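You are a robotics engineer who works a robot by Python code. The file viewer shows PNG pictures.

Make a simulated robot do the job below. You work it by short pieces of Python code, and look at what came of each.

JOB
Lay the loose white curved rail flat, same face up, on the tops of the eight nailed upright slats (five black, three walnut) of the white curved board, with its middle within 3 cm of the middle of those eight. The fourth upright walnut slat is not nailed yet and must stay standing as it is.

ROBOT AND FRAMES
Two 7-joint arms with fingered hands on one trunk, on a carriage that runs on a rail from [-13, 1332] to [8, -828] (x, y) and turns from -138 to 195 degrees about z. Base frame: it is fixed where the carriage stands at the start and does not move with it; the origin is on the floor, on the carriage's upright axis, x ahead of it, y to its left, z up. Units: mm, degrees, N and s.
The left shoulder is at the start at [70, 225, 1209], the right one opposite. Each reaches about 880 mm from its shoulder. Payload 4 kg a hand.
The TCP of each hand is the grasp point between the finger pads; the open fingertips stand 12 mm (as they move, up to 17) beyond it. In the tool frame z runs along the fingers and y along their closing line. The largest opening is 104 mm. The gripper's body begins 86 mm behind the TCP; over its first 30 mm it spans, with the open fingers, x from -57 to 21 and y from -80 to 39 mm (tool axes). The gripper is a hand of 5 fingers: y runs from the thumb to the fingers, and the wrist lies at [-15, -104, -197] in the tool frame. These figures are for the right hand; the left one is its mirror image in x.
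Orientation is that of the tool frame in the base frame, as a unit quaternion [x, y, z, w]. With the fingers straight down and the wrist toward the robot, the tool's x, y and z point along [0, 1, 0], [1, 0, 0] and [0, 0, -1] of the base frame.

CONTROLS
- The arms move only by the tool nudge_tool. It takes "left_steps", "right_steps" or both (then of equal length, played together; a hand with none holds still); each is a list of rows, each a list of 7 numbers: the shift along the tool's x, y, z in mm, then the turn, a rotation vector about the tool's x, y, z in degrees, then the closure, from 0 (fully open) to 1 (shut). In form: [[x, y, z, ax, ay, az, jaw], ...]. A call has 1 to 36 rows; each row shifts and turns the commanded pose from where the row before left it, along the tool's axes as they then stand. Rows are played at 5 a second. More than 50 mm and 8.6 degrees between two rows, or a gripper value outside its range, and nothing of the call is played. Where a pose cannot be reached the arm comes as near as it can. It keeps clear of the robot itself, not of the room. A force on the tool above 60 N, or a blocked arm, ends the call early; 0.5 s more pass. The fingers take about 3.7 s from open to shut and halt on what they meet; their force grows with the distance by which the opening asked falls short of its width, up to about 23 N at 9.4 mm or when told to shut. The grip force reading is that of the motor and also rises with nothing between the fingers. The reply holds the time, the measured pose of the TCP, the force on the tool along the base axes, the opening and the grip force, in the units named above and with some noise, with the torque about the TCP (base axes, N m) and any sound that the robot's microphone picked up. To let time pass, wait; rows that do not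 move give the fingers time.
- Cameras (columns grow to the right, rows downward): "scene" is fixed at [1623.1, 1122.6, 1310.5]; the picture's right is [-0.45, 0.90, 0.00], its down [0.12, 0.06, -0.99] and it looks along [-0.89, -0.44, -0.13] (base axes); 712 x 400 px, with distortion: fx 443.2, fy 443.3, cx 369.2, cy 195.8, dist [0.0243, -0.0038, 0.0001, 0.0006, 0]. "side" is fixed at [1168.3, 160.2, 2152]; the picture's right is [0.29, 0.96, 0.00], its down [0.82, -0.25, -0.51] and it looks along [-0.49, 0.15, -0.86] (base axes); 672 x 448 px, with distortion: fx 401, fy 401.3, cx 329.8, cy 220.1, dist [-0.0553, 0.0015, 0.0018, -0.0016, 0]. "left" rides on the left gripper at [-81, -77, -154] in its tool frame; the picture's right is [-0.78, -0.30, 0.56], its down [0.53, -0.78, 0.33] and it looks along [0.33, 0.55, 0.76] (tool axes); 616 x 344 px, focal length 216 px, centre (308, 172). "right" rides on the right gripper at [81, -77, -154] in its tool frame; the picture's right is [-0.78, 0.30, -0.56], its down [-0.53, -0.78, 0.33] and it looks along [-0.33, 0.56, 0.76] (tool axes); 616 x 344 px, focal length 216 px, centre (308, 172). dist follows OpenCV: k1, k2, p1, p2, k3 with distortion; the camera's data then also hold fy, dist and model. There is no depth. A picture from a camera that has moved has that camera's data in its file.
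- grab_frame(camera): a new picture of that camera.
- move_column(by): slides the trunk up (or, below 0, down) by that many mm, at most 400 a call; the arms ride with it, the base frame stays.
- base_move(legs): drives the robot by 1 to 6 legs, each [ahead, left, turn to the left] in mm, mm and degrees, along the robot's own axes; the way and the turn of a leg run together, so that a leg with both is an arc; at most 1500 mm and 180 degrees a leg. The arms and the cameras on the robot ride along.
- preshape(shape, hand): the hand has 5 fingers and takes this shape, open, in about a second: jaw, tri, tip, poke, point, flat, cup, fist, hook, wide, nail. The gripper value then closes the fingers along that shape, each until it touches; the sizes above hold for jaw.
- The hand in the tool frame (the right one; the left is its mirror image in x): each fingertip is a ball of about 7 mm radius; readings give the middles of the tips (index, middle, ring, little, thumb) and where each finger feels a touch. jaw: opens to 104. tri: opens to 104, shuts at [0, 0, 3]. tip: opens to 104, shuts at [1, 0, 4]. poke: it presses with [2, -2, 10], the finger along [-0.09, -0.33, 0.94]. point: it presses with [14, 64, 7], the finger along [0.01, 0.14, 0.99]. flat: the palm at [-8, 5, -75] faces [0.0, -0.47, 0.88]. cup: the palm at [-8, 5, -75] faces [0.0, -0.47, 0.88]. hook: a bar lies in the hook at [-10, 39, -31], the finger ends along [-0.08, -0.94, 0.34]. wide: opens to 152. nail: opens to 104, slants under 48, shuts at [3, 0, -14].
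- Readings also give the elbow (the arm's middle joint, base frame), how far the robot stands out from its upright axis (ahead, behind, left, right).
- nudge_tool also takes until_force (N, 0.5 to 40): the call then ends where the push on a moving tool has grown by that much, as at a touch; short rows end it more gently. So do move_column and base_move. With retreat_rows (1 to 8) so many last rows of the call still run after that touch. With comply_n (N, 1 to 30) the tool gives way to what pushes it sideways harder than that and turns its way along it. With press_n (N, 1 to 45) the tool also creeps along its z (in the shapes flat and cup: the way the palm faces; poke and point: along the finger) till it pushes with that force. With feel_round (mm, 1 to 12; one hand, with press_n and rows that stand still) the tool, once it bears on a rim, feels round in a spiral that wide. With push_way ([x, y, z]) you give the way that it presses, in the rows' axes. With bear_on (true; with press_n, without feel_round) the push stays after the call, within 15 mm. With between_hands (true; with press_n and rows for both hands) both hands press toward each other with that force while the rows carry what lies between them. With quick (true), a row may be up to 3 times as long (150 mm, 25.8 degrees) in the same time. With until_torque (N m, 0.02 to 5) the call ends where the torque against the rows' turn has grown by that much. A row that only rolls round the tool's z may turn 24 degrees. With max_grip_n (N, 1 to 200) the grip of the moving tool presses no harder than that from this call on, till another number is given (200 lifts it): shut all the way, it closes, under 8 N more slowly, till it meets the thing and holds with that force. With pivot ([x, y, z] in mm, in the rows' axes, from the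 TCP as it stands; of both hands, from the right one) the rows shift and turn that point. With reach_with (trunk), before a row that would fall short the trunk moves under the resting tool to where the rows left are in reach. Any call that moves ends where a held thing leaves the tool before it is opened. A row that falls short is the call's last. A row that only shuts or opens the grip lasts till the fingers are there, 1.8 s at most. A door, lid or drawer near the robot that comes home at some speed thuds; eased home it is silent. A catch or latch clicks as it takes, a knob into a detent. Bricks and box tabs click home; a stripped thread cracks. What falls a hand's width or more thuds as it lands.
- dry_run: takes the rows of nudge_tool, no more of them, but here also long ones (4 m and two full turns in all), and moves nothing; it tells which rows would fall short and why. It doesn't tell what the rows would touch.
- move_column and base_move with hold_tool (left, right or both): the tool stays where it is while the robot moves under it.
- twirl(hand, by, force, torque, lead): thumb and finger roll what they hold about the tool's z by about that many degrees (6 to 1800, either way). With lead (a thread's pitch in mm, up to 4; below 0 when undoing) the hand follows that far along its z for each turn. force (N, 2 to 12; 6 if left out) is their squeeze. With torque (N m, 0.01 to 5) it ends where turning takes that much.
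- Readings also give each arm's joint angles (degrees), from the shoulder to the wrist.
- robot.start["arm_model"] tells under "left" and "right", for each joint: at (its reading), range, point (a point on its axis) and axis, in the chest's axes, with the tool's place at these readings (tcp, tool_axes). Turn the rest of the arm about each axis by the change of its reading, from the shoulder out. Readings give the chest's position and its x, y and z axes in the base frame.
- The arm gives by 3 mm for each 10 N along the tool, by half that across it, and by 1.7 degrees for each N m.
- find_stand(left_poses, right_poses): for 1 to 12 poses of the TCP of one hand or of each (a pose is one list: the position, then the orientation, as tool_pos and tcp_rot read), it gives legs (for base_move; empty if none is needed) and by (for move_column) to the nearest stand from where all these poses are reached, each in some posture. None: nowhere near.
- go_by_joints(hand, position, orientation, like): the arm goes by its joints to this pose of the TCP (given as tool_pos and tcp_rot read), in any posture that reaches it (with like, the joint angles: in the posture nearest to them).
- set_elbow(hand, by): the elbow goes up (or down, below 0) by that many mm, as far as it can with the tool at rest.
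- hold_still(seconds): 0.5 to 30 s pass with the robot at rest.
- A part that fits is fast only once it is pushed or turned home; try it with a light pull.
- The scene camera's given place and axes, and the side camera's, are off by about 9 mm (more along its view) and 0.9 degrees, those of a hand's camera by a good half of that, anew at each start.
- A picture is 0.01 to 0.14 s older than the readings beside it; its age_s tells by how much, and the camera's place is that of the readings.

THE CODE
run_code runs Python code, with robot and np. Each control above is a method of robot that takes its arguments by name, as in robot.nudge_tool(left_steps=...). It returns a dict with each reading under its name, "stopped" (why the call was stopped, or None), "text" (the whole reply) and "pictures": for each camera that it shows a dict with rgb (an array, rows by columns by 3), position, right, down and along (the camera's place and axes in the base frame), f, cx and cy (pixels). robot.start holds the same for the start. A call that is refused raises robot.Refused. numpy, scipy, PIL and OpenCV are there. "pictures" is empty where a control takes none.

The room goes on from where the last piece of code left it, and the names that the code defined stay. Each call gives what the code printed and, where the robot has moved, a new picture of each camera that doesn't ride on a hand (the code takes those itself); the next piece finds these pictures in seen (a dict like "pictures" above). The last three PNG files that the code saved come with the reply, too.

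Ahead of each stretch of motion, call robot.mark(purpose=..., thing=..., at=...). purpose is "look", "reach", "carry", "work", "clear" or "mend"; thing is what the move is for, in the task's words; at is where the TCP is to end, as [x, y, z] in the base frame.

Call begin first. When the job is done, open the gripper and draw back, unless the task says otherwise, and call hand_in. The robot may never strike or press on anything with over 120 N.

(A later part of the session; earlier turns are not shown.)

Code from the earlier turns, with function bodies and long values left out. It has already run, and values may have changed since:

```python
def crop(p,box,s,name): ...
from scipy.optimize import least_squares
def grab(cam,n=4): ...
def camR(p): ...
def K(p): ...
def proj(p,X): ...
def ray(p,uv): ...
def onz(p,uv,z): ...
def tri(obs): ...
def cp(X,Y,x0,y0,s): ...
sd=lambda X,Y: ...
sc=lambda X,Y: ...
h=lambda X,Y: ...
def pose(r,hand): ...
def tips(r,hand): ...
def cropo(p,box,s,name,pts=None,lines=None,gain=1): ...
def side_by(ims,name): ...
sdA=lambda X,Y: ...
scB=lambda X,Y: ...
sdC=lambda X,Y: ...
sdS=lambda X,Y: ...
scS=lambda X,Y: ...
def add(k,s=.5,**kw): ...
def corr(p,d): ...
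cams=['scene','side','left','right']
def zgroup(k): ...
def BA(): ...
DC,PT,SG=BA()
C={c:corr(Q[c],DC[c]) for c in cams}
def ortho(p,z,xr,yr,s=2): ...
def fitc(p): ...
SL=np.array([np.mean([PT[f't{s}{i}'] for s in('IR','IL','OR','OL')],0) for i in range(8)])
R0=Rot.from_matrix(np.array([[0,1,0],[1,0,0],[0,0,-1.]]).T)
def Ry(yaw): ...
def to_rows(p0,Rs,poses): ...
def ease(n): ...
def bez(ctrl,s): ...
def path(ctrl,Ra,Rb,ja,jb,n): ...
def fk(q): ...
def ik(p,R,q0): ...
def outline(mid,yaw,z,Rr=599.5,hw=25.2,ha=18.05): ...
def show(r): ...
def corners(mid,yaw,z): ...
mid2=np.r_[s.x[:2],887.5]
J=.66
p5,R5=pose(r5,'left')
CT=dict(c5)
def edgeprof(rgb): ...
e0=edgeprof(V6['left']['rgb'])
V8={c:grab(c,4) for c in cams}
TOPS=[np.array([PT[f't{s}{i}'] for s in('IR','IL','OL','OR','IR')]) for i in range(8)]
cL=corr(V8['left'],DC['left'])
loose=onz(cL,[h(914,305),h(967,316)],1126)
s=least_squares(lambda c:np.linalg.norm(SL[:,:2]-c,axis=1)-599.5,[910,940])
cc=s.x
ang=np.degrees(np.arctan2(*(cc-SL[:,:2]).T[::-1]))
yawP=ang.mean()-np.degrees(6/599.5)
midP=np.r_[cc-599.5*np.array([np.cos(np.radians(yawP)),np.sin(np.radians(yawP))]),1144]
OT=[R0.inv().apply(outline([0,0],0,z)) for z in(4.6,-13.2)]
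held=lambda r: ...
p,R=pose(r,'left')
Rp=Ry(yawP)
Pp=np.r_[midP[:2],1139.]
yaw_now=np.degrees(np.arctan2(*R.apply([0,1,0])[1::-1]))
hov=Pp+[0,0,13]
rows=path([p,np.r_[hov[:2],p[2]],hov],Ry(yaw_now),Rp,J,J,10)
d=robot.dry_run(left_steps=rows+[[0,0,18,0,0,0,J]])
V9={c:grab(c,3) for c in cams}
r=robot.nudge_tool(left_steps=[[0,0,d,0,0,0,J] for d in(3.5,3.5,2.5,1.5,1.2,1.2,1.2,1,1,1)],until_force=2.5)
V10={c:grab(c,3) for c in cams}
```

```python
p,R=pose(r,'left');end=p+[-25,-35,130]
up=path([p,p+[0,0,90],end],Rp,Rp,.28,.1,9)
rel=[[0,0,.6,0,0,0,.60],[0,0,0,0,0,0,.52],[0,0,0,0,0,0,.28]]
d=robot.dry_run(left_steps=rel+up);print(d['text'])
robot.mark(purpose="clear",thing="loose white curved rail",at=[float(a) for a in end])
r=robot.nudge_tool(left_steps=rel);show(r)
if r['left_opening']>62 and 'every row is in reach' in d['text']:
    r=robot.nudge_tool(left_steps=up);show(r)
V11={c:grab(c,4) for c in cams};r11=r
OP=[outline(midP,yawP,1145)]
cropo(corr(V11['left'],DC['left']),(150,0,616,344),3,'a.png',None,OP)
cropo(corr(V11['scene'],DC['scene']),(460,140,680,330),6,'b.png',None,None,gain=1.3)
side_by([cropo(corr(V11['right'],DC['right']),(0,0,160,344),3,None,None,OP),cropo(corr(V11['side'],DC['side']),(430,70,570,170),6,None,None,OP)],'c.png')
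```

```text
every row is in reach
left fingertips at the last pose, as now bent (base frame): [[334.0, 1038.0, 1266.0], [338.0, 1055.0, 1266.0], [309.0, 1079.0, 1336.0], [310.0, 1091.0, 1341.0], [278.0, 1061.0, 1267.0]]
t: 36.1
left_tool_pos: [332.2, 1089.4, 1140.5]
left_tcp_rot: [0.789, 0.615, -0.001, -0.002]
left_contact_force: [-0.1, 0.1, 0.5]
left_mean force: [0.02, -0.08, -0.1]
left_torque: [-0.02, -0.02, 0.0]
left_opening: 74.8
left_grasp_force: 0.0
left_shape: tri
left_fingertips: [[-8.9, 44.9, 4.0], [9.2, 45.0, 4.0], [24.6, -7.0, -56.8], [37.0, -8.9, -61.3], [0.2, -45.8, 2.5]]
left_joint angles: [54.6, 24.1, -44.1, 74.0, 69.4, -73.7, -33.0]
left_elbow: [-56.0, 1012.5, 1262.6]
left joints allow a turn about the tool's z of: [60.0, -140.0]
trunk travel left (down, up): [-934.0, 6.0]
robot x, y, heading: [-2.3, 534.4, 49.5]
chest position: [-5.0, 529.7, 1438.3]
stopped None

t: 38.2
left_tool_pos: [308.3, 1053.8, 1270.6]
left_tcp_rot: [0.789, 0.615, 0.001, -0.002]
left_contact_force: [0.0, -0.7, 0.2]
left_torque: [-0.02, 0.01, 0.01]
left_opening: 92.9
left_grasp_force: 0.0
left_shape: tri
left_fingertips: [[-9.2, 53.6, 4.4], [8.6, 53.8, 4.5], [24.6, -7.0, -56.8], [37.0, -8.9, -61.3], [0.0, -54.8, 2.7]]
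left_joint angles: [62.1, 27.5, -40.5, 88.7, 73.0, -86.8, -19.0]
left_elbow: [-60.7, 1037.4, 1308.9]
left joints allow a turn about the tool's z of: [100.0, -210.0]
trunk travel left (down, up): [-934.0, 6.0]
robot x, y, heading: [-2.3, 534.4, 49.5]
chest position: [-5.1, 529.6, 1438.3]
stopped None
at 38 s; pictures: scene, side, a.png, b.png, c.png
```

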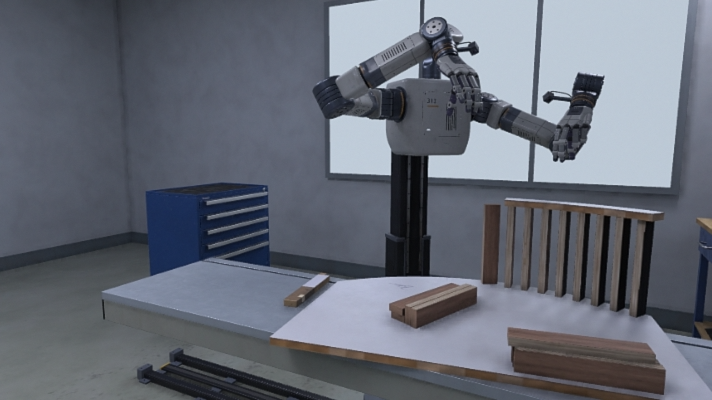

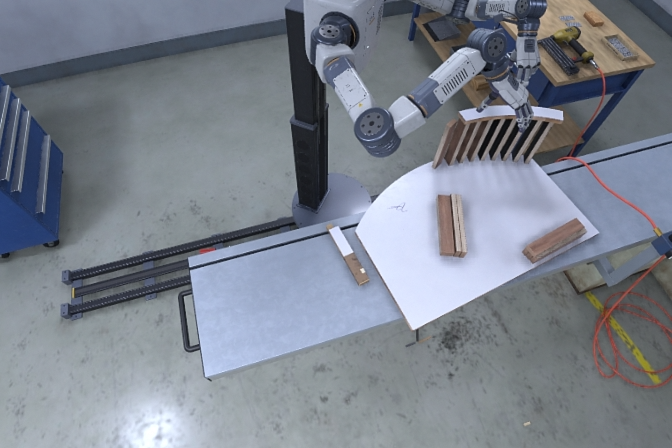

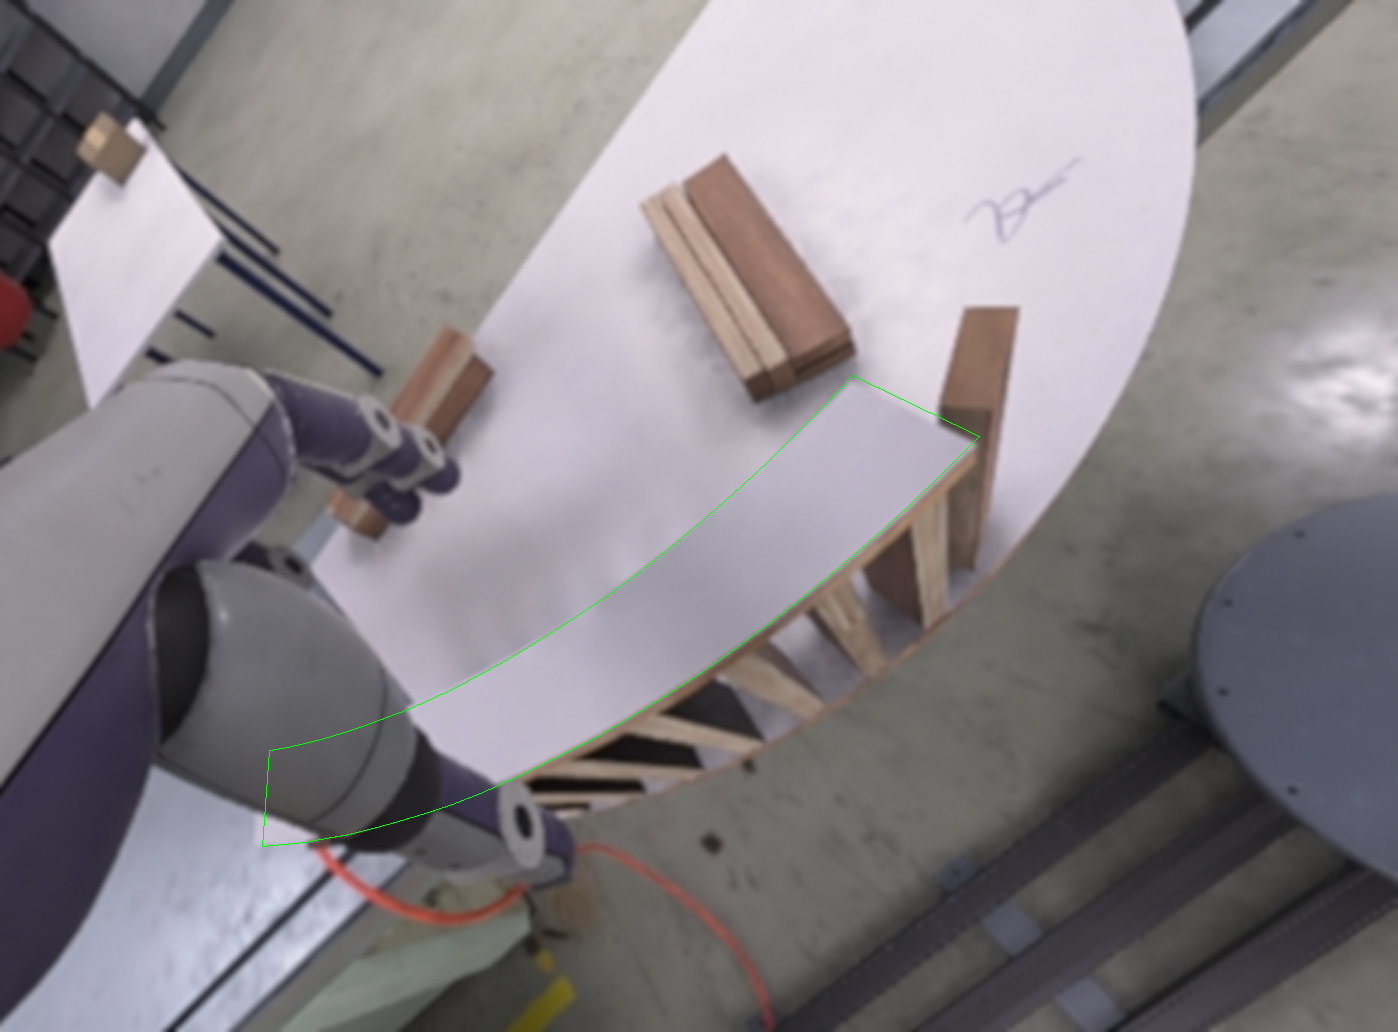

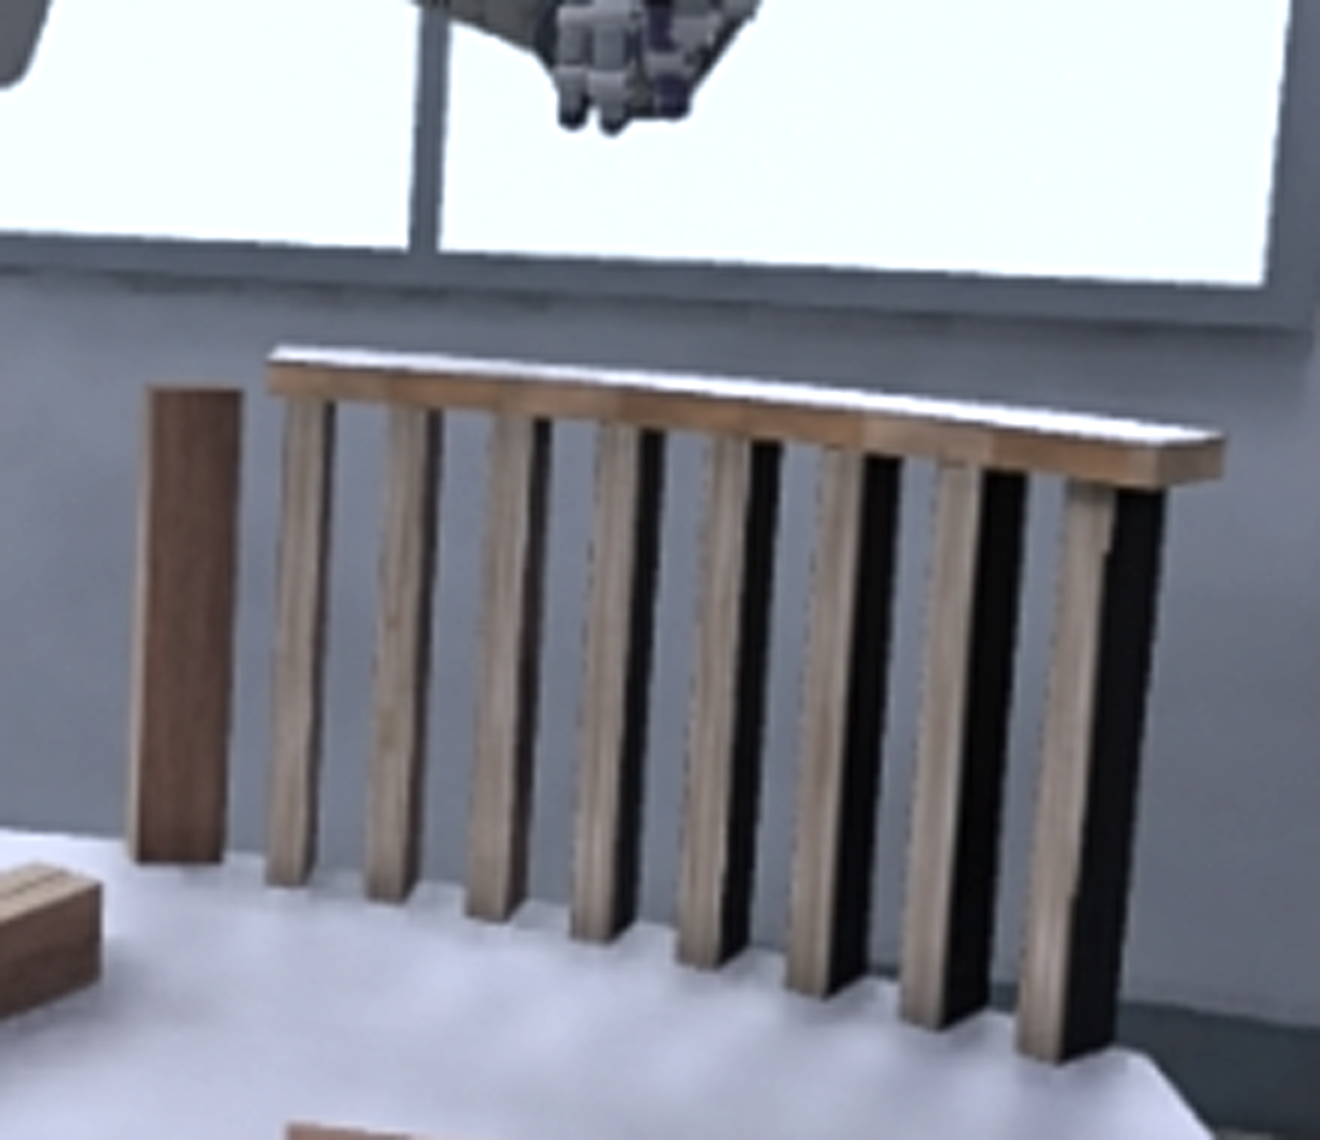

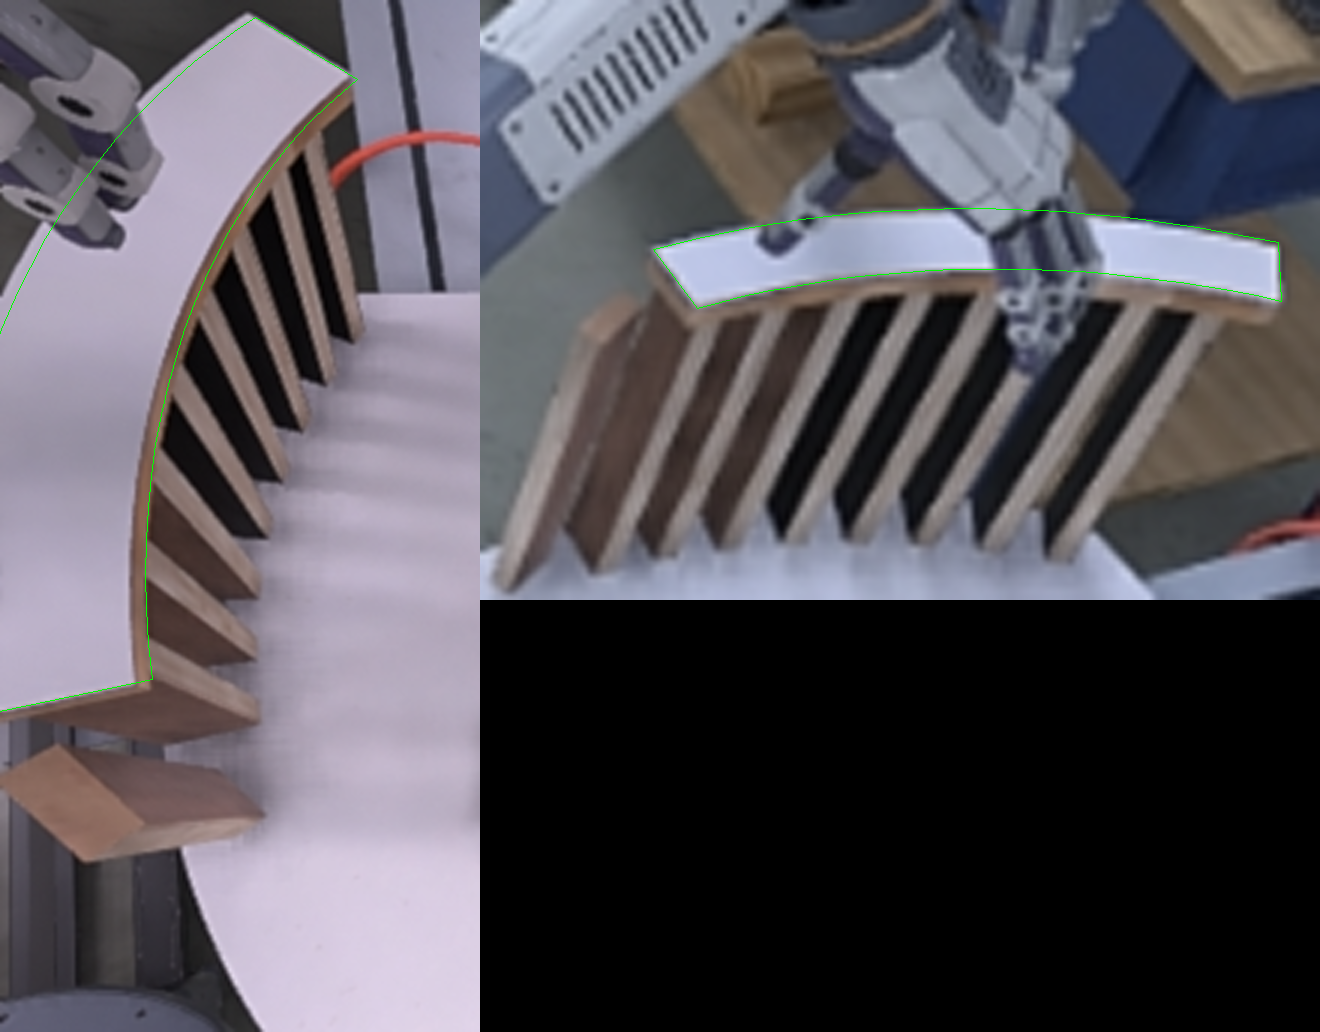

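Request:
hand_in()

```text
Handed in.
```

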